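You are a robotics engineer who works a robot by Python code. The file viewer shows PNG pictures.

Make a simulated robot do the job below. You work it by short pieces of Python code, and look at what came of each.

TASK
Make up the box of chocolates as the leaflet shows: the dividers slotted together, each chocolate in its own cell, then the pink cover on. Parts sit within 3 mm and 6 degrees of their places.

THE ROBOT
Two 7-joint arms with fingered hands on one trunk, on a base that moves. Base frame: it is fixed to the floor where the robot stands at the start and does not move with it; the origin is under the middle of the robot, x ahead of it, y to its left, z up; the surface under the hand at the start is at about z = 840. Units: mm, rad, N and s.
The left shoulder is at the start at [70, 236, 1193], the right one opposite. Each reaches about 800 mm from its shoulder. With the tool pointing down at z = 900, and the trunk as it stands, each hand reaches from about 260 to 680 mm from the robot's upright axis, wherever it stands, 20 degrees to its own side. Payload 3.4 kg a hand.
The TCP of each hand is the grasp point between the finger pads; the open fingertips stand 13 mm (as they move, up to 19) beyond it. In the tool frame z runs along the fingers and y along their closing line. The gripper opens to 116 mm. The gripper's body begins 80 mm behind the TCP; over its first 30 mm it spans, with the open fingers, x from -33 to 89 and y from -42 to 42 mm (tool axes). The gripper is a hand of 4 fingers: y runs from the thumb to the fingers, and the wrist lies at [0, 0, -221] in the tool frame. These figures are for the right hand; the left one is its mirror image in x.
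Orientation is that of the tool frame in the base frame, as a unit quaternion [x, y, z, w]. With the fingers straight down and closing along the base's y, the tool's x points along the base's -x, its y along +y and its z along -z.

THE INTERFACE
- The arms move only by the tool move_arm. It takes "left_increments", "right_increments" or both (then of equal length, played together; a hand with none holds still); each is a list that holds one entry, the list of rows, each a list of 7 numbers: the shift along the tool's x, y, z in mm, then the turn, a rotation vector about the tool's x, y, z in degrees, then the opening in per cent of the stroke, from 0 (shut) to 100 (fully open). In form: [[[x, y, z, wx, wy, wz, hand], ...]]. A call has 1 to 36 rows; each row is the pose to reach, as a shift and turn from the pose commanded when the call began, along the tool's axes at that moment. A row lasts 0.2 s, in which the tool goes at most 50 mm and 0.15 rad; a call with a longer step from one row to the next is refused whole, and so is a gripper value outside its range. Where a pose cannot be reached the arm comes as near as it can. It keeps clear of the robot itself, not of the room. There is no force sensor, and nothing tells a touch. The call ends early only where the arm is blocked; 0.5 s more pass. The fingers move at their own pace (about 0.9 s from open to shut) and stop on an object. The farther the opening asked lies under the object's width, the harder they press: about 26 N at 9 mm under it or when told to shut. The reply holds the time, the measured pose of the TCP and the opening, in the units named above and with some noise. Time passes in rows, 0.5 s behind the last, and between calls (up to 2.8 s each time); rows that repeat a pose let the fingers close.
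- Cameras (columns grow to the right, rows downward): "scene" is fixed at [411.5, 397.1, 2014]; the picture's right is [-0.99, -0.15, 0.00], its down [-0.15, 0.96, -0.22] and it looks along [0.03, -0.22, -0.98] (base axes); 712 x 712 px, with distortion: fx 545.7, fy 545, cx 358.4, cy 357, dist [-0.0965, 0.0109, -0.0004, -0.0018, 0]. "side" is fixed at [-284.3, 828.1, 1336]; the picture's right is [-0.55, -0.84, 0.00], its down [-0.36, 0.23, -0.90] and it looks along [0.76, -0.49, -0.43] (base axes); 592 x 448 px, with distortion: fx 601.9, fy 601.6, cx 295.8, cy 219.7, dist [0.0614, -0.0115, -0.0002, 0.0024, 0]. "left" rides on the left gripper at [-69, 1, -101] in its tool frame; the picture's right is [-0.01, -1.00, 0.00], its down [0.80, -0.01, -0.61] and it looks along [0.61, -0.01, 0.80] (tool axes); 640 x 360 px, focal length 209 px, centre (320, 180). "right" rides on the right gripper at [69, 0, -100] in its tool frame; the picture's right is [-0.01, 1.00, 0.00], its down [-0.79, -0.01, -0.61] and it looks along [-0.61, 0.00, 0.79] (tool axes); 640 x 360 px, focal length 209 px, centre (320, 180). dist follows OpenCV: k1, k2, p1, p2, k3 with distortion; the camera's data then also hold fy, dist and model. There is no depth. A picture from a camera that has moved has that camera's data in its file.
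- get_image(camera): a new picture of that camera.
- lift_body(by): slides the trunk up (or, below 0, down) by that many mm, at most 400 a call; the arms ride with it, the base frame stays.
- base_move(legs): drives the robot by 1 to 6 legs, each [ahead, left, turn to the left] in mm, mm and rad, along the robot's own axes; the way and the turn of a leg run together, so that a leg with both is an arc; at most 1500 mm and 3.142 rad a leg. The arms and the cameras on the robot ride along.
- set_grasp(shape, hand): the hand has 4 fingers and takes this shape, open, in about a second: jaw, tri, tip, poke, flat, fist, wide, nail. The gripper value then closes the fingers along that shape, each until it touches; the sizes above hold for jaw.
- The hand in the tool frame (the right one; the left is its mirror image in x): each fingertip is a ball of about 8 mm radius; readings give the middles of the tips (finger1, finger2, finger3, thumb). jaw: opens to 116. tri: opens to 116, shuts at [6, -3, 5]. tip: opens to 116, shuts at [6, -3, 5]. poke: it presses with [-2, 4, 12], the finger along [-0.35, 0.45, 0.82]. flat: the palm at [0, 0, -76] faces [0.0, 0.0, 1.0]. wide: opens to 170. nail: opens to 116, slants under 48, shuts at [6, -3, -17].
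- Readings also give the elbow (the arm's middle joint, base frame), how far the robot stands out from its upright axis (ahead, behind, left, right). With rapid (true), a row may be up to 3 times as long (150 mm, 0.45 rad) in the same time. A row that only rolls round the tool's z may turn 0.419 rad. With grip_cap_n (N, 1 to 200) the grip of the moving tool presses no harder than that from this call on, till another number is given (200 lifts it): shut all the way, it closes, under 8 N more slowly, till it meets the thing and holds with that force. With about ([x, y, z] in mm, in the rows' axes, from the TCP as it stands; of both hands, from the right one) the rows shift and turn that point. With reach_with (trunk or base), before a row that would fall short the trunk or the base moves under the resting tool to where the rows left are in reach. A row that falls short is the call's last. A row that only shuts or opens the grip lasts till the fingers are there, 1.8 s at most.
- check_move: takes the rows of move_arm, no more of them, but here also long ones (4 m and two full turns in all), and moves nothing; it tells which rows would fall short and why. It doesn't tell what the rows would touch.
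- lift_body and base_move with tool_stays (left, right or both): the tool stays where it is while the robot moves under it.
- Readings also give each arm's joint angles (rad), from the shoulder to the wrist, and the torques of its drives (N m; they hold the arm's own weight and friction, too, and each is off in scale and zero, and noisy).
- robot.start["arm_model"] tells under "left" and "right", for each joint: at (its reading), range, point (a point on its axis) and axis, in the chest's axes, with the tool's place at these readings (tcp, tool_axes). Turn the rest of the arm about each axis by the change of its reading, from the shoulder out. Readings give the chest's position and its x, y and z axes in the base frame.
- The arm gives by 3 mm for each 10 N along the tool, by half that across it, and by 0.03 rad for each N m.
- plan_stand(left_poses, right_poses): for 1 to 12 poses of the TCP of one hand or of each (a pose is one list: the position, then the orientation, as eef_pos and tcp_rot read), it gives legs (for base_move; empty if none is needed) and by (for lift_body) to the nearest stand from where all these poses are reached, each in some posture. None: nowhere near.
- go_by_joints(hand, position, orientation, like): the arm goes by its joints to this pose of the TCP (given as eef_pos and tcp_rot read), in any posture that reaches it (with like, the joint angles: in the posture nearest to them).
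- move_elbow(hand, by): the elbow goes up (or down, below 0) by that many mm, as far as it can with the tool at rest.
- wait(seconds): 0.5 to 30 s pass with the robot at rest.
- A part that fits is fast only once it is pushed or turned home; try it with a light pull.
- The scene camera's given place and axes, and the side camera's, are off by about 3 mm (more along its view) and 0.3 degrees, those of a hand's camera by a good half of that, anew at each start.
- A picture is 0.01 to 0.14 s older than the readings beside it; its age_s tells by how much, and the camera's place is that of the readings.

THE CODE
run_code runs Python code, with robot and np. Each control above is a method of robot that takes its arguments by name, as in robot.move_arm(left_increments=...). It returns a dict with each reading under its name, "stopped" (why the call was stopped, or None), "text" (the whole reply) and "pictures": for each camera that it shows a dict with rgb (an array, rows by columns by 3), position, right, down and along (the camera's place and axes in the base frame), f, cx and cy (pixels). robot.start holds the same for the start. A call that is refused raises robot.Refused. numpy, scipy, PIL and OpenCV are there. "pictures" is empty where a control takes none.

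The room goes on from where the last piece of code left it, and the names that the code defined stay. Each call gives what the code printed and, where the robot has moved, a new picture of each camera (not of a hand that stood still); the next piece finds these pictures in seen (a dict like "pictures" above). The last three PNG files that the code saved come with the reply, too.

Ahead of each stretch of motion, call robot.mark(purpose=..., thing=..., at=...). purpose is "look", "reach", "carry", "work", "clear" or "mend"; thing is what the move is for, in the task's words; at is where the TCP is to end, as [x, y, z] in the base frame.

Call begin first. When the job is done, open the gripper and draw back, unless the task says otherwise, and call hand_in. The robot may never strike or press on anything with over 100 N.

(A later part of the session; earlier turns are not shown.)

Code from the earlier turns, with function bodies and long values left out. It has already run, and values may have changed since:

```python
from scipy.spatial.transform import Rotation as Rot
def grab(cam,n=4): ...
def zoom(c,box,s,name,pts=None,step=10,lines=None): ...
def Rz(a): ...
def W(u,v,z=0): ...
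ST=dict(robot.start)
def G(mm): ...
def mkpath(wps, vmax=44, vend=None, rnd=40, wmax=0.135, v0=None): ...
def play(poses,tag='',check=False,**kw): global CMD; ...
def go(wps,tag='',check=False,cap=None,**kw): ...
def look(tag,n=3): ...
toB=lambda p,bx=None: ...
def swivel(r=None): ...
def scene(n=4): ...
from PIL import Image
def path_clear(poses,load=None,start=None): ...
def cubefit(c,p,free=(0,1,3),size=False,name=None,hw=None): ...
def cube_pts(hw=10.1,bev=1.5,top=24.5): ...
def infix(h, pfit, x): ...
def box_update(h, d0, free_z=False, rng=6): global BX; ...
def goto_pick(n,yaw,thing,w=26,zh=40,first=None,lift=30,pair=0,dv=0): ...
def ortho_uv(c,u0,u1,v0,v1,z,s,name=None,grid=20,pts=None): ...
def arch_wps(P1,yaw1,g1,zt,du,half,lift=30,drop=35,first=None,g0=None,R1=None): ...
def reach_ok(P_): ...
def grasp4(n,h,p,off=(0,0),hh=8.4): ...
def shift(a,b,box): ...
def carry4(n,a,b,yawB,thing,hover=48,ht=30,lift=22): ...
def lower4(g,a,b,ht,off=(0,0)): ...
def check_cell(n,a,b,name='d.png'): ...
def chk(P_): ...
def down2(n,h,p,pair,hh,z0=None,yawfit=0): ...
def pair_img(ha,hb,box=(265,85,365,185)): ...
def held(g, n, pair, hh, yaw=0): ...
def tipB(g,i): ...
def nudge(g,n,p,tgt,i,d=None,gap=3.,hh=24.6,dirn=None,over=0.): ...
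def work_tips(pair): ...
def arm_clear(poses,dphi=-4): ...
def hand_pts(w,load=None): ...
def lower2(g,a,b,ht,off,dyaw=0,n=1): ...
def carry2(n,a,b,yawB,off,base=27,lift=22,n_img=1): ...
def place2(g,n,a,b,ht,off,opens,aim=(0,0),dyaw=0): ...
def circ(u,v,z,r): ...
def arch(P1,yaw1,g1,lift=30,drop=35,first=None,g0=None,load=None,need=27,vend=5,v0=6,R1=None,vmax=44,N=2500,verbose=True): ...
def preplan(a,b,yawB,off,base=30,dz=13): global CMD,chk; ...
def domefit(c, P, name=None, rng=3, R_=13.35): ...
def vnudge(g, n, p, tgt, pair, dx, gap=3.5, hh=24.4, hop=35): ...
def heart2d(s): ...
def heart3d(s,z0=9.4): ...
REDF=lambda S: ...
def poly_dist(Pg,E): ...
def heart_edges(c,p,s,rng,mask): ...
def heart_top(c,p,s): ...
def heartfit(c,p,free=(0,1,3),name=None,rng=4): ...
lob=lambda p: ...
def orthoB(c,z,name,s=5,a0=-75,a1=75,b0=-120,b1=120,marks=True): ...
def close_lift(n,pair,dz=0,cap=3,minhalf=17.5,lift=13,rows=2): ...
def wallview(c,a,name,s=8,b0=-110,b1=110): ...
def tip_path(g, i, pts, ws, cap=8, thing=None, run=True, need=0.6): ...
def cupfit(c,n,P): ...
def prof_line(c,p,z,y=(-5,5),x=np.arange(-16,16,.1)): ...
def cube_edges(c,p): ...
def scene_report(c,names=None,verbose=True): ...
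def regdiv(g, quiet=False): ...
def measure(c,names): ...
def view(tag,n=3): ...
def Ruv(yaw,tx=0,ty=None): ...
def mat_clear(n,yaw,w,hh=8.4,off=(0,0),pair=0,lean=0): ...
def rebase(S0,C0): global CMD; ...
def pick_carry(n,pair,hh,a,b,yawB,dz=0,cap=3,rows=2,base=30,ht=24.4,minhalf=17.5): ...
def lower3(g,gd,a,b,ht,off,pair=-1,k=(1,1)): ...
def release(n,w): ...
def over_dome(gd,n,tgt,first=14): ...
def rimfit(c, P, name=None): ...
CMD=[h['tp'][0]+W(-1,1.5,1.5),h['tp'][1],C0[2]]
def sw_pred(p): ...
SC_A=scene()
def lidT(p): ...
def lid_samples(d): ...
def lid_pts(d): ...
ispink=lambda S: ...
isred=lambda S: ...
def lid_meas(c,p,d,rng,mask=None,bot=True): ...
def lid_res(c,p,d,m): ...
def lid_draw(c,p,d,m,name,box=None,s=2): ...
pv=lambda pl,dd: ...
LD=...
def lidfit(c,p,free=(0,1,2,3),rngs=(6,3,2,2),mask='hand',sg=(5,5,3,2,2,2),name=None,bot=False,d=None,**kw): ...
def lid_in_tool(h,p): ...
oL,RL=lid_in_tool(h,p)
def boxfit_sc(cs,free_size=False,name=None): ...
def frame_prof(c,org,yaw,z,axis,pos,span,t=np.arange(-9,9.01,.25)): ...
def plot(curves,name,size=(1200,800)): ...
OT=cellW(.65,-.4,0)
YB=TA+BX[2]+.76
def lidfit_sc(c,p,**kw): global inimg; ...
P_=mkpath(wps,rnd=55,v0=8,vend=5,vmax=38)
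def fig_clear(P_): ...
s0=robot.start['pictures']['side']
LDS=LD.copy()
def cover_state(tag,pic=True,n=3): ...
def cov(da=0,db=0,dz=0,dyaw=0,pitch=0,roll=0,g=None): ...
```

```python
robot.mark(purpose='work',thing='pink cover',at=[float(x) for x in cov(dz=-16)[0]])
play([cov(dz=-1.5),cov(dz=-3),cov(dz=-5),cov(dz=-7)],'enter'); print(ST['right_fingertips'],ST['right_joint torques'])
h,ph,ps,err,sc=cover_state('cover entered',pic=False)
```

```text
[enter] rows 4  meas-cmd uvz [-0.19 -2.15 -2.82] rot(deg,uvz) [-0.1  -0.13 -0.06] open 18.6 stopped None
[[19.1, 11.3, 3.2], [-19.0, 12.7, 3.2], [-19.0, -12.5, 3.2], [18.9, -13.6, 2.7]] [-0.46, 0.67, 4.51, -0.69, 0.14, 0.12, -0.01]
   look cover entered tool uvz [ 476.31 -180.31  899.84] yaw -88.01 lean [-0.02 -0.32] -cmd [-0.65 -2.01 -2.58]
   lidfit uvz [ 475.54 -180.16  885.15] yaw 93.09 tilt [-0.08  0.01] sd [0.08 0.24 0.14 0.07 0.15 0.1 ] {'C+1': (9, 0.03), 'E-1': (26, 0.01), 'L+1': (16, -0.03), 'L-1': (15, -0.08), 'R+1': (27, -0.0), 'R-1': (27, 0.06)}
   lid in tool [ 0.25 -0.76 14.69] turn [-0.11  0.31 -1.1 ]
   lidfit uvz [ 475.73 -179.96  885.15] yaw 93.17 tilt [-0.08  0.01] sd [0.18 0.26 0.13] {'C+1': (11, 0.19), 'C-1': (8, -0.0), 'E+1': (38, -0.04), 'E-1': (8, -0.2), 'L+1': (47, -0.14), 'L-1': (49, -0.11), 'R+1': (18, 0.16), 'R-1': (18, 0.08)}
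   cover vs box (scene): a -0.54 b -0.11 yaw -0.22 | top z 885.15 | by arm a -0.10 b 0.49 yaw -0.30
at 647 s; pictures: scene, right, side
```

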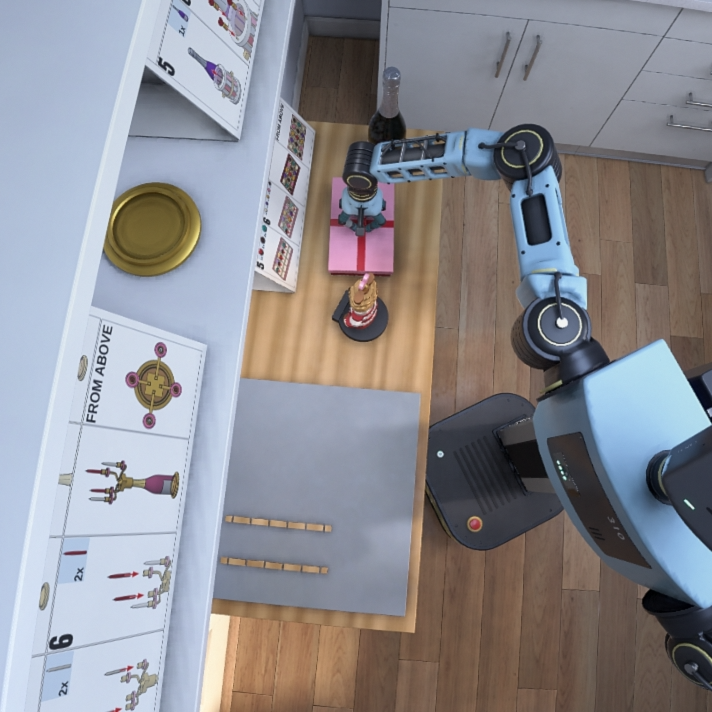

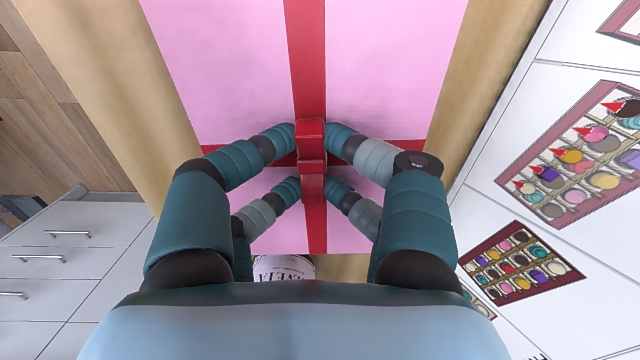

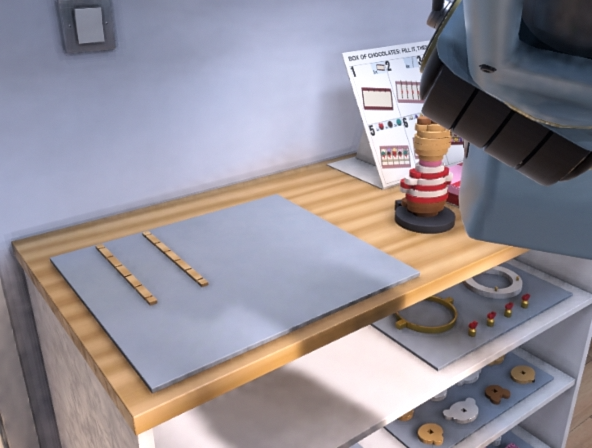

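```python
play([cov(.1,0,-3,.05),cov(.2,0,-6,.1),cov(.2,0,-8.5,.1),cov(.2,0,-10.5,.1),cov(.2,0,-12,.1)],'press'); print(ST['right_fingertips'],ST['right_joint torques'])
h,ph,ps,err,sc=cover_state('cover pressed',pic=False)
```

```text
[press] rows 5  meas-cmd uvz [-1.09 -0.51  0.48] rot(deg,uvz) [-0.18 -0.21 -0.16] open 18.7 stopped None
[[19.1, 11.3, 3.2], [-19.0, 12.7, 3.2], [-19.0, -12.5, 3.2], [17.4, -14.7, 3.1]] [-0.93, -0.56, 1.97, 0.6, 0.59, 0.01, -0.02]
   look cover pressed tool uvz [ 477.12 -178.83  890.68] yaw -88.00 lean [ 0.07 -0.44] -cmd [-0.05 -0.54  0.27]
   lidfit uvz [ 476.32 -178.67  876.4 ] yaw 93.12 tilt [0.07 0.13] sd [0.08 0.25 0.13 0.07 0.15 0.1 ] {'C+1': (8, -0.04), 'E-1': (26, -0.02), 'L+1': (16, -0.03), 'L-1': (15, -0.02), 'R+1': (27, 0.04), 'R-1': (27, 0.07)}
   lid in tool [ 0.3  -0.8  14.28] turn [ 0.12  0.31 -1.11]
   lidfit uvz [ 476.11 -179.69  876.4 ] yaw 93.23 tilt [0.07 0.13] sd [0.18 0.27 0.14] {'C+1': (11, 0.31), 'C-1': (8, -0.15), 'E+1': (38, -0.08), 'E-1': (7, 0.12), 'L+1': (46, -0.1), 'L-1': (49, -0.1), 'R+1': (18, 0.13), 'R-1': (18, 0.09)}
   cover vs box (scene): a -0.15 b 0.14 yaw -0.16 | top z 876.40 | by arm a 0.76 b 1.95 yaw -0.27
at 649 s; pictures: scene, right, side
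```

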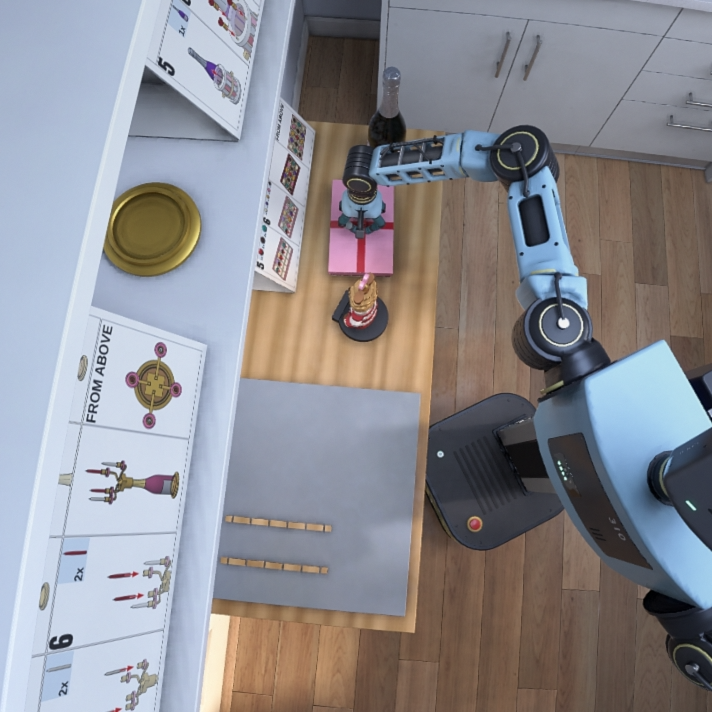

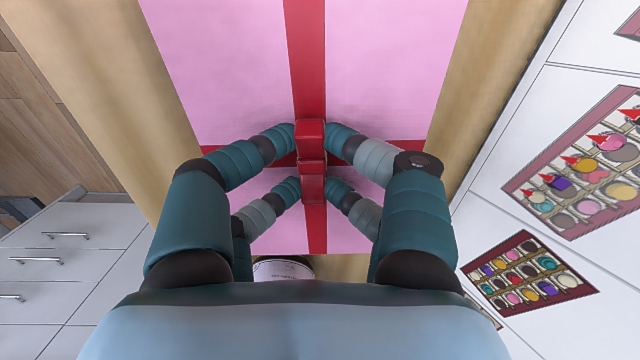

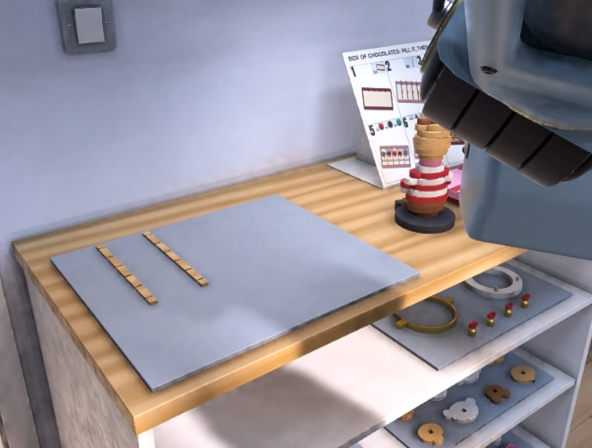

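```python
sd0=grab('side',6); sc0=sc; tq0=np.array(ST['right_joint torques'])
play([cov(dz=-2),cov(dz=-3.5),cov(dz=-3.5)],'press home'); print(ST['right_fingertips'],ST['right_joint torques'])
h,ph,ps,err,sc0=cover_state('cover pressed home',pic=False); sd0=grab('side',6)
play([cov(dz=3),cov(dz=6),cov(dz=8.5),cov(dz=10.5)],'light pull'); print(ST['right_fingertips'],ST['right_joint torques'])
h,ph,ps,err,sc1=cover_state('cover pulled',pic=False); sd1=grab('side',6)
im=Image.new('RGB',(1400,1100))
for i,(a,b) in enumerate(((sd0,sc0),(sd1,sc1))): im.paste(zoom(a,(430,150,480,215),10,None),(700*i,0)); im.paste(zoom(b,(322,255,402,295),8.5,None),(700*i,700))
im.save('a.png')
for c_ in (SC_A,sc0,sc1):
    t,P=frame_prof(c_,OT,YB,843,1,110.45,(10,58),t=np.arange(-8,10.1,1.)); print(P[:,1].round().astype(int))
```

```text
[press home] rows 3  meas-cmd uvz [-0.98 -0.32  3.58] rot(deg,uvz) [-0.26 -0.29 -0.15] open 18.7 stopped None
[[19.5, 11.4, 2.2], [-19.0, 12.7, 3.2], [-19.0, -12.5, 3.2], [17.4, -14.7, 3.1]] [-2.56, 0.02, 1.01, 0.98, 0.54, 0.05, -0.03]
   look cover pressed home tool uvz [ 477.23 -178.59  890.24] yaw -88.00 lean [ 0.14 -0.48] -cmd [ 0.06 -0.31  3.32]
   lidfit uvz [ 476.41 -178.48  876.23] yaw 93.13 tilt [0.09 0.14] sd [0.08 0.24 0.13 0.07 0.15 0.09] {'C+1': (8, -0.06), 'E-1': (26, -0.01), 'L+1': (16, -0.02), 'L-1': (15, -0.02), 'R+1': (27, 0.05), 'R-1': (27, 0.07)}
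   lid in tool [ 0.26 -0.84 14.01] turn [ 0.21  0.35 -1.13]
   lidfit uvz [ 476.19 -179.48  876.23] yaw 93.24 tilt [0.09 0.14] sd [0.18 0.27 0.14] {'C+1': (10, 0.22), 'C-1': (8, -0.24), 'E+1': (38, -0.07), 'E-1': (7, 0.1), 'L+1': (46, -0.12), 'L-1': (49, -0.11), 'R+1': (18, 0.14), 'R-1': (18, 0.08)}
   cover vs box (scene): a -0.06 b 0.34 yaw -0.15 | top z 876.23 | by arm a 0.86 b 2.14 yaw -0.26
[light pull] rows 4  meas-cmd uvz [-1.85 -1.47 -1.62] rot(deg,uvz) [-0.18 -0.21 -0.16] open 18.8 stopped None
[[19.5, 11.4, 2.2], [-19.0, 12.7, 3.2], [-19.0, -12.5, 3.2], [17.4, -14.7, 3.1]] [-1.38, 1.23, 4.85, -0.45, 0.16, -0.04, 0.02]
   look cover pulled tool uvz [ 475.76 -179.95  895.86] yaw -88.00 lean [ 0.08 -0.38] -cmd [-1.41 -1.66 -1.55]
   lidfit uvz [ 474.99 -179.86  881.26] yaw 93.16 tilt [-0.34  0.14] sd [0.08 0.24 0.13 0.07 0.14 0.09] {'C+1': (8, 0.05), 'E-1': (26, -0.0), 'L+1': (16, -0.01), 'L-1': (15, -0.03), 'R+1': (27, 0.07), 'R-1': (27, 0.1)}
   lid in tool [ 0.21 -0.78 14.61] turn [-0.28  0.25 -1.15]
   lidfit uvz [ 476.31 -179.47  881.26] yaw 93.33 tilt [-0.34  0.14] sd [0.18 0.26 0.13] {'C+1': (11, 0.21), 'C-1': (8, -0.04), 'E+1': (38, -0.03), 'E-1': (7, 0.14), 'L+1': (47, -0.09), 'L-1': (49, -0.06), 'R+1': (18, 0.16), 'R-1': (18, 0.09)}
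   cover vs box (scene): a 0.06 b 0.35 yaw -0.06 | top z 881.26 | by arm a -0.62 b 0.82 yaw -0.23
[ 24  23  23  26  31  40  57  74  83  88  91  93  94  96  97  98  98  99 100]
[109  93  79  75  74  72  70  68  73  78  80  81  82  85  88  90  91  92  95]
[82 79 76 67 52 43 51 61 72 82 85 86 87 90 92 94 95 96 98]
at 651 s; pictures: scene, right, side, a.png
```

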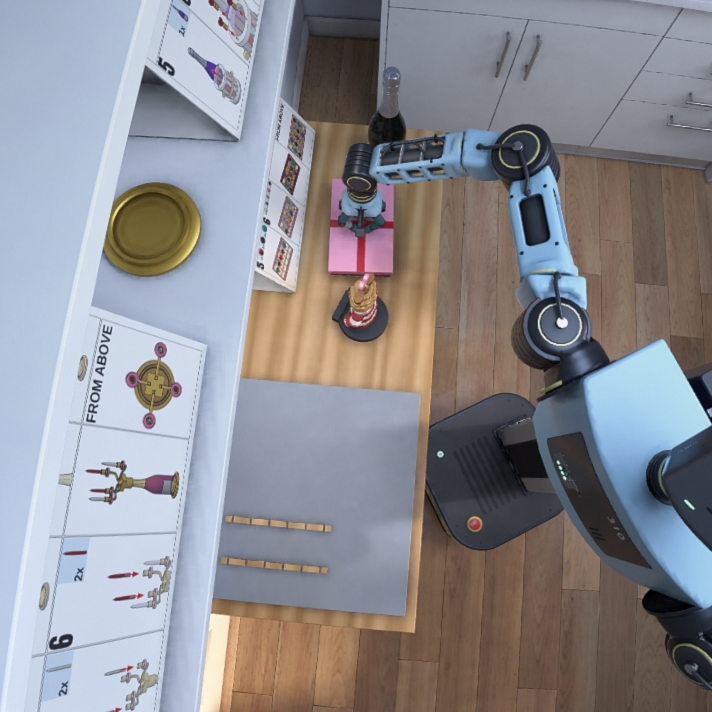

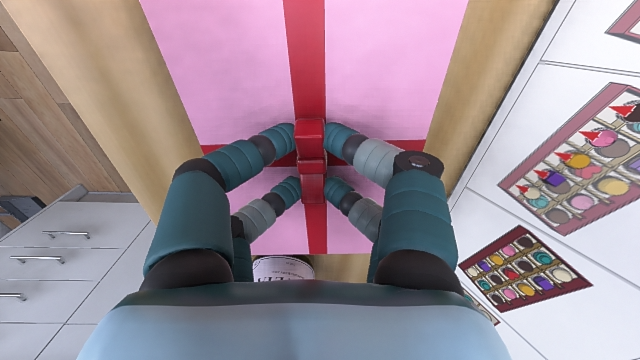

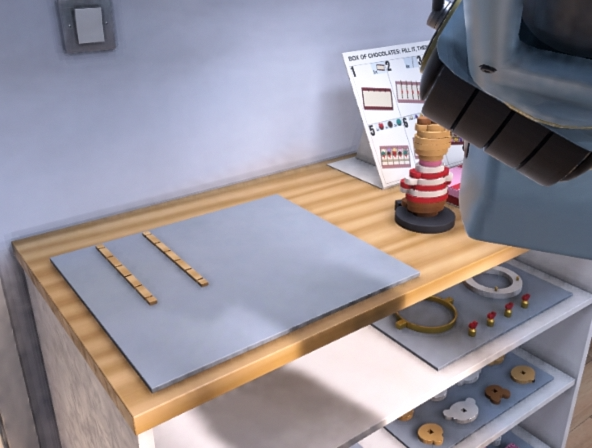

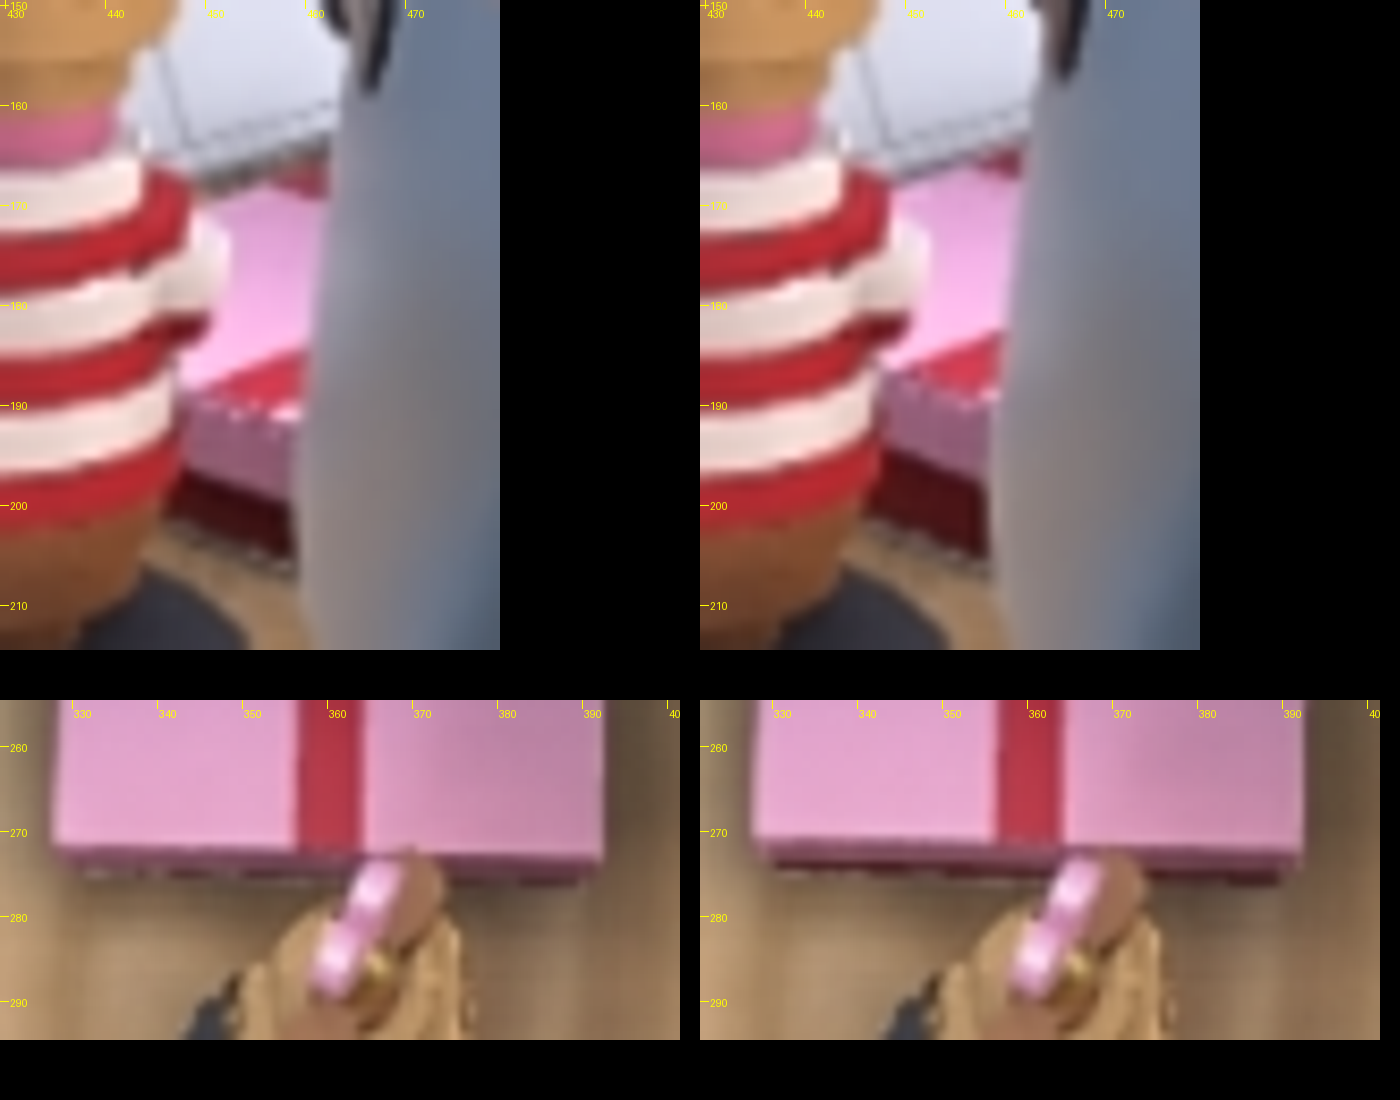

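```python
play([cov(dz=-3),cov(dz=-6),cov(dz=-9.5),cov(dz=-12.5),cov(dz=-14),cov(dz=-14)],'press home'); print(ST['right_fingertips'],ST['right_joint torques'])
h,ph,ps,err,sc0=cover_state('cover home',pic=False)
robot.mark(purpose='clear',thing='pink cover',at=[float(x) for x in cov(dz=60)[0]])
play([cov(dz=4.5),cov(dz=8.3),cov(dz=8.6,g=G(24)),cov(dz=9,g=G(40)),cov(dz=22,g=G(52)),cov(dz=42,g=G(64)),cov(dz=60,g=G(70))],'let go'); print(ST['right_fingertips'])
h=look('cover free'); ph=lidfit(h,ph,free=range(6),rngs=(4,2,2),name='a.png'); sc=scene(); ps=lidfit_sc(sc,np.r_[ph[:2],876.3,ph[3],0,0],free=(0,1,3),rngs=(2.5,2,1.5),d=LDS)
print(Rz(-YB)@(ps[:3]-OT),ps[3]-YB-90)
```

```text
[press home] rows 6  meas-cmd uvz [ 0.63 -0.12  7.28] rot(deg,uvz) [-0.18 -0.54 -0.24] open 19.0 stopped None
[[18.7, 10.6, 1.9], [-19.0, 12.7, 3.2], [-19.0, -12.5, 3.2], [17.4, -14.7, 3.1]] [-1.9, -0.89, -0.55, 1.18, 0.59, -0.1, -0.04]
   look cover home tool uvz [ 477.46 -178.53  890.61] yaw -88.04 lean [ 0.31 -0.38] -cmd [ 0.3  -0.25  7.2 ]
   lidfit uvz [ 476.63 -178.35  876.91] yaw 93.19 tilt [-0.01  0.05] sd [0.08 0.26 0.13 0.07 0.15 0.1 ] {'C+1': (7, -0.05), 'E-1': (26, -0.01), 'L+1': (16, -0.01), 'L-1': (15, -0.02), 'R+1': (27, 0.04), 'R-1': (27, 0.1)}
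   lid in tool [ 0.31 -0.89 13.7 ] turn [ 0.29  0.34 -1.23]
   lidfit uvz [ 476.37 -178.72  876.91] yaw 93.26 tilt [-0.01  0.05] sd [0.18 0.27 0.14] {'C+1': (11, 0.21), 'C-1': (8, -0.07), 'E+1': (38, -0.08), 'E-1': (7, -0.01), 'L+1': (46, -0.1), 'L-1': (49, -0.09), 'R+1': (18, 0.17), 'R-1': (18, 0.1)}
   cover vs box (scene): a 0.16 b 1.09 yaw -0.13 | top z 876.91 | by arm a 1.08 b 2.25 yaw -0.20
[let go] rows 7  meas-cmd uvz [ 0.55 -1.51 -0.52] rot(deg,uvz) [-0.18 -0.21 -0.16] open 69.4 stopped None
[[18.8, 43.3, 5.2], [-19.0, 43.1, 4.5], [-18.7, -43.3, 5.0], [18.3, -43.9, 4.9]]
   look cover free tool uvz [ 477.5  -179.94  942.59] yaw -87.99 lean [ 0.04 -0.4 ] -cmd [ 0.33 -1.65 -0.83]
   lidfit uvz [ 476.57 -179.44  877.05] yaw 93.16 tilt [0.04 0.04] sd [0.09 0.15 0.21 0.07 0.2  0.11] {'C+1': (30, -0.08), 'C-1': (20, -0.11), 'E-1': (38, 0.05), 'L+1': (27, -0.07), 'L-1': (23, -0.02), 'R+1': (29, 0.06), 'R-1': (29, 0.07)}
   lidfit uvz [ 476.71 -179.7   876.3 ] yaw 93.34 tilt [0. 0.] sd [0.21 0.23 0.15] {'C+1': (30, 0.22), 'C-1': (17, -0.04), 'E+1': (38, -0.19), 'E-1': (12, 0.01), 'L+1': (40, -0.17), 'L-1': (35, -0.2), 'R+1': (19, 0.16), 'R-1': (18, 0.1)}
[  0.45   0.09 876.3 ] -0.05458842285833043
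at 654 s; pictures: scene, right, side, a.png
```

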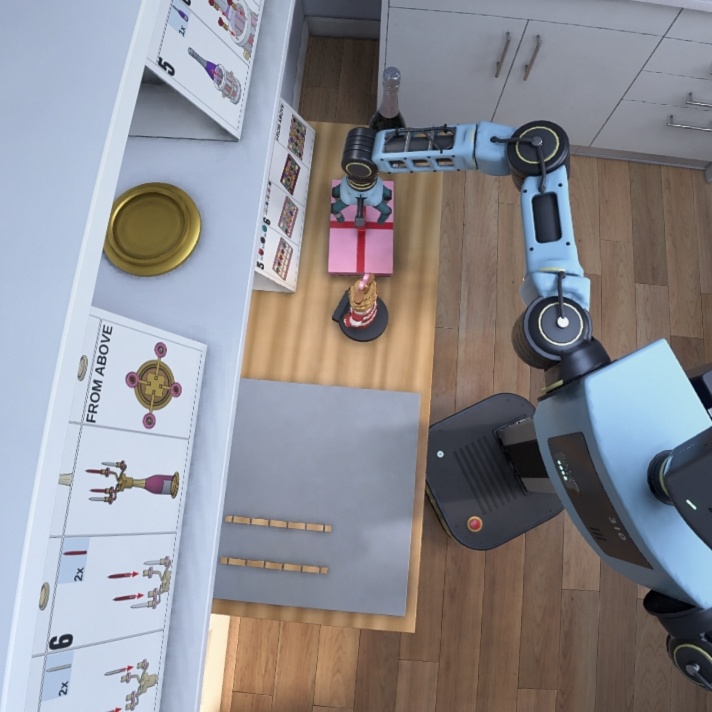

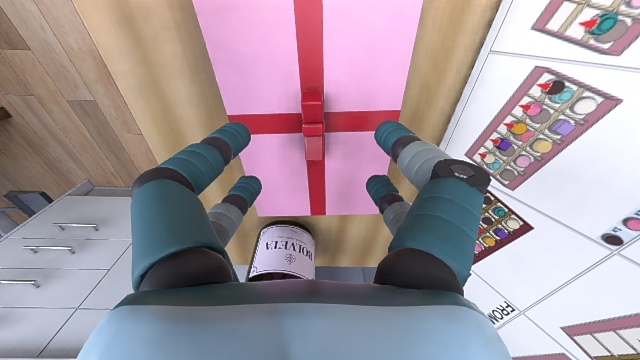

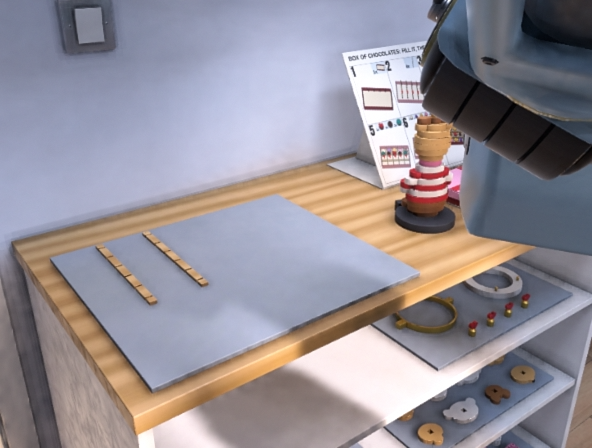

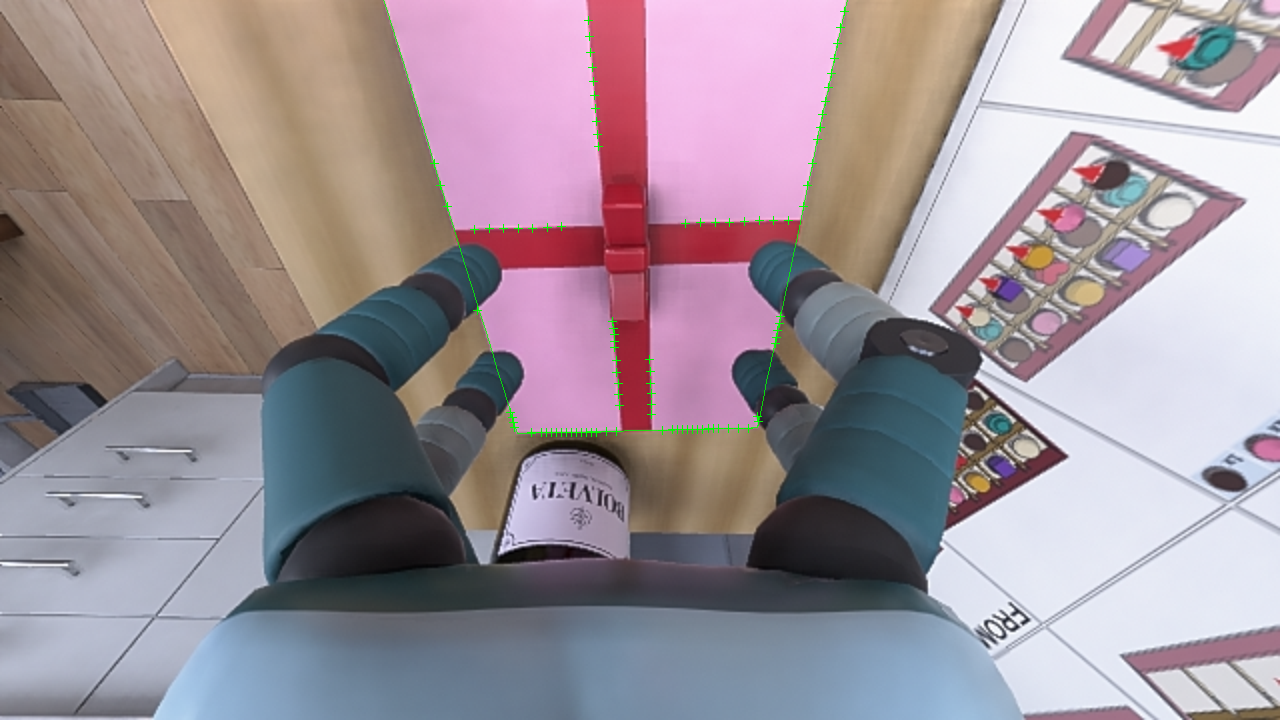

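```python
P_=mkpath([(W(465,-180,1000),CMD[1],90.),(W(310,-185,1040),CMD[1],100.)],rnd=45,vend=10)
print(path_clear(P_,None),reach_ok(P_))
robot.mark(purpose='clear',thing='pink cover',at=[float(x) for x in P_[-1][0]])
play(P_,'draw back',check=True)
sc=scene(); ps=lidfit_sc(sc,ps,free=(0,1,3),rngs=(2,1.5),d=LDS); print(Rz(-YB)@(ps[:3]-OT),ps[3]-YB-90)
s0=robot.start['pictures']['scene']; im=Image.new('RGB',(1200,1100)); im.paste(zoom(s0,(200,55,460,640),1.88,None,step=0),(0,0)); im.paste(zoom(sc,(200,55,460,640),1.88,None,step=0),(600,0)); im.save('a.png')
```

```text
{'stack': 85, 'bottle': 117, 'shelf': 128, 'leaf': 114} (np.float64(358.57323720082167), np.float64(450.08708698127623))
Traceback (most recent call last):
  File "code251", line 4, in <module>
    play(P_,'draw back',check=True)
    ~~~~^^^^^^^^^^^^^^^^^^^^^^^^^^^
  File "code14", line 33, in play
    if 'every row is in reach' not in r['text']: raise RuntimeError(r['text'])
                                                 ^^^^^^^^^^^^^^^^^^^^^^^^^^^^^
RuntimeError: right hand would fall short: row 6, 7, 8 (row 6: joint 2 at its end (1 is at the shoulder); short by 13.0 mm and 0.0 rad; another posture of the arm reaches the last pose; with reach_with the robot looks for a place from which the rows are in reach)
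right fingertips at the last pose, as now bent (base frame): [[361.0, -144.0, 1032.0], [364.0, -182.0, 1032.0], [279.0, -190.0, 1032.0], [275.0, -153.0, 1032.0]]
at 654 s; pictures: scene, side
```

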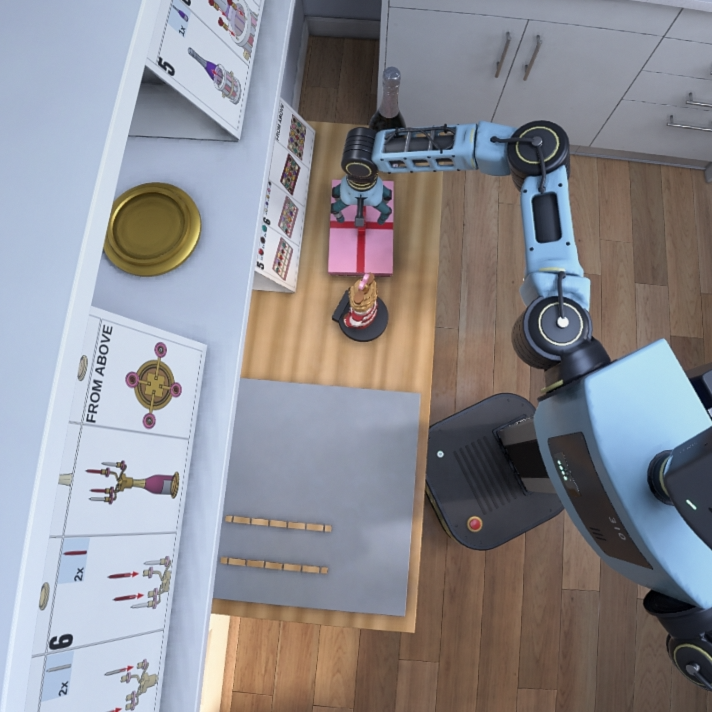

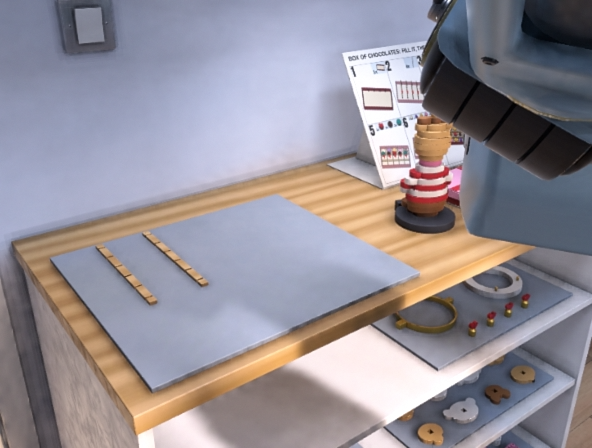

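```python
P_=mkpath([(W(468,-180,1010),CMD[1],90.),(W(425,-180,1095),CMD[1],100.)],rnd=45,vend=10)
print(path_clear(P_,None),reach_ok(P_))
robot.mark(purpose='clear',thing='pink cover',at=[float(x) for x in P_[-1][0]])
play(P_,'draw back',check=True)
sc=scene(); ps=lidfit_sc(sc,ps,free=(0,1,3),rngs=(2,1.5),d=LDS); print(Rz(-YB)@(ps[:3]-OT),ps[3]-YB-90)
h=look('final'); lidfit(h,ph,free=range(6),rngs=(4,2,2))
s0=robot.start['pictures']['scene']; im=Image.new('RGB',(1000,1100)); im.paste(zoom(s0,(200,55,460,640),1.88,None,step=0),(0,0)); im.paste(zoom(sc,(200,55,460,640),1.88,None,step=0),(500,0)); im.save('a.png')
```

```text
{'stack': 95, 'bottle': 122, 'shelf': 82, 'leaf': 114} (np.float64(412.159241847666), np.float64(451.02515438281023))
[draw back] rows 7  meas-cmd uvz [-2.35  0.76 -1.5 ] rot(deg,uvz) [-0.18 -0.21 -0.16] open 116.0 stopped None
   lidfit uvz [ 476.75 -179.67  876.3 ] yaw 93.35 tilt [0. 0.] sd [0.16 0.19 0.12] {'C+1': (30, 0.24), 'C-1': (30, -0.02), 'E+1': (38, -0.17), 'E-1': (29, 0.05), 'L+1': (45, -0.19), 'L-1': (49, -0.12), 'R+1': (37, 0.17), 'R-1': (32, 0.05)}
[  0.49   0.12 876.3 ] -0.03871705385562052
   look final tool uvz [ 422.9  -180.06 1093.13] yaw -88.04 lean [ 0.05 -0.4 ] -cmd [-2.1  -0.06 -1.87]
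   lidfit uvz [ 476.64 -179.44  877.61] yaw 93.18 tilt [-0.08 -0.24] sd [0.15 0.21 0.64 0.09 0.43 0.28] {'C+1': (30, 0.02), 'C-1': (30, -0.06), 'E-1': (38, 0.06), 'L+1': (43, -0.06), 'L-1': (42, -0.0), 'R+1': (31, 0.16), 'R-1': (31, -0.01)}
at 656 s; pictures: scene, right, side, a.png
```

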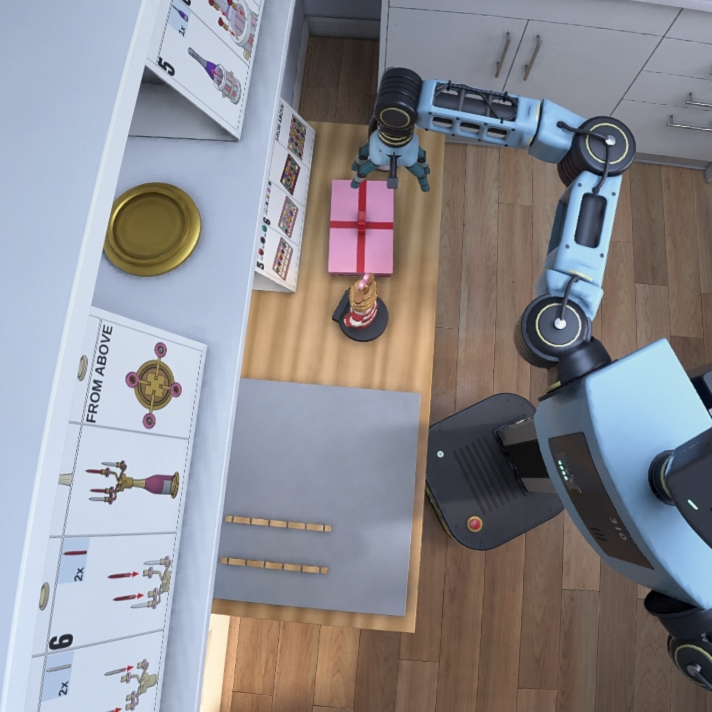

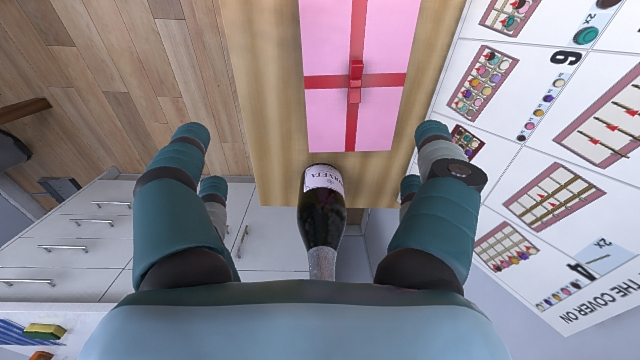

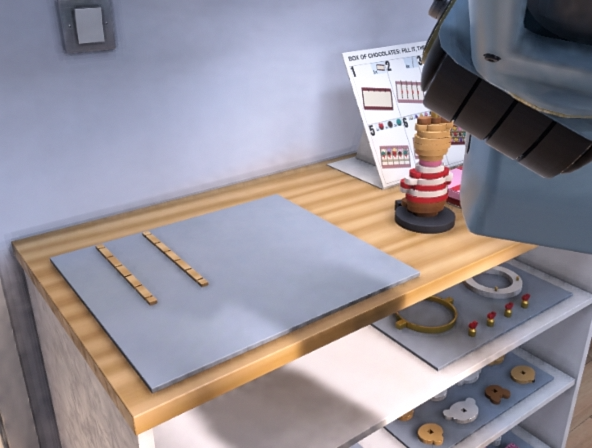

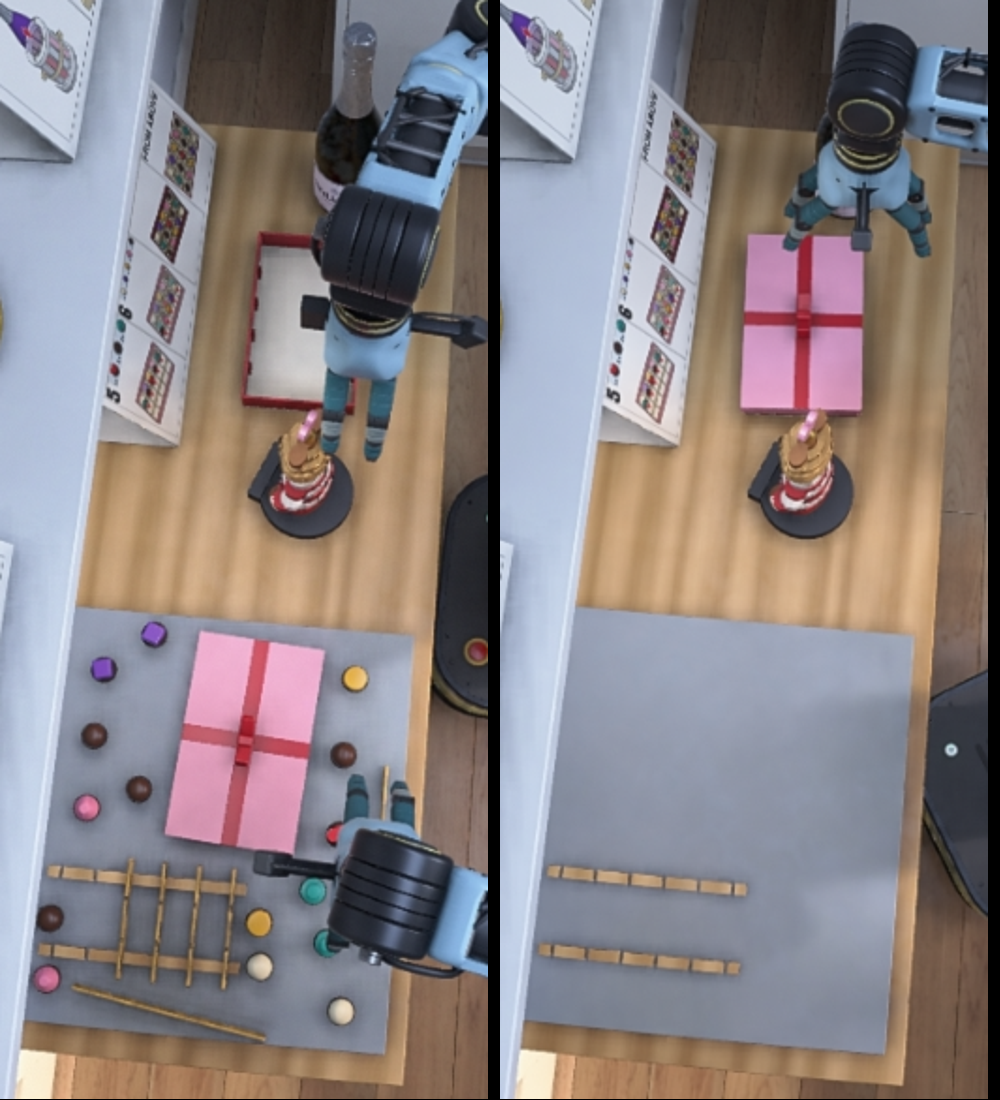

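Request:
hand_in()

```text
Handed in.
```

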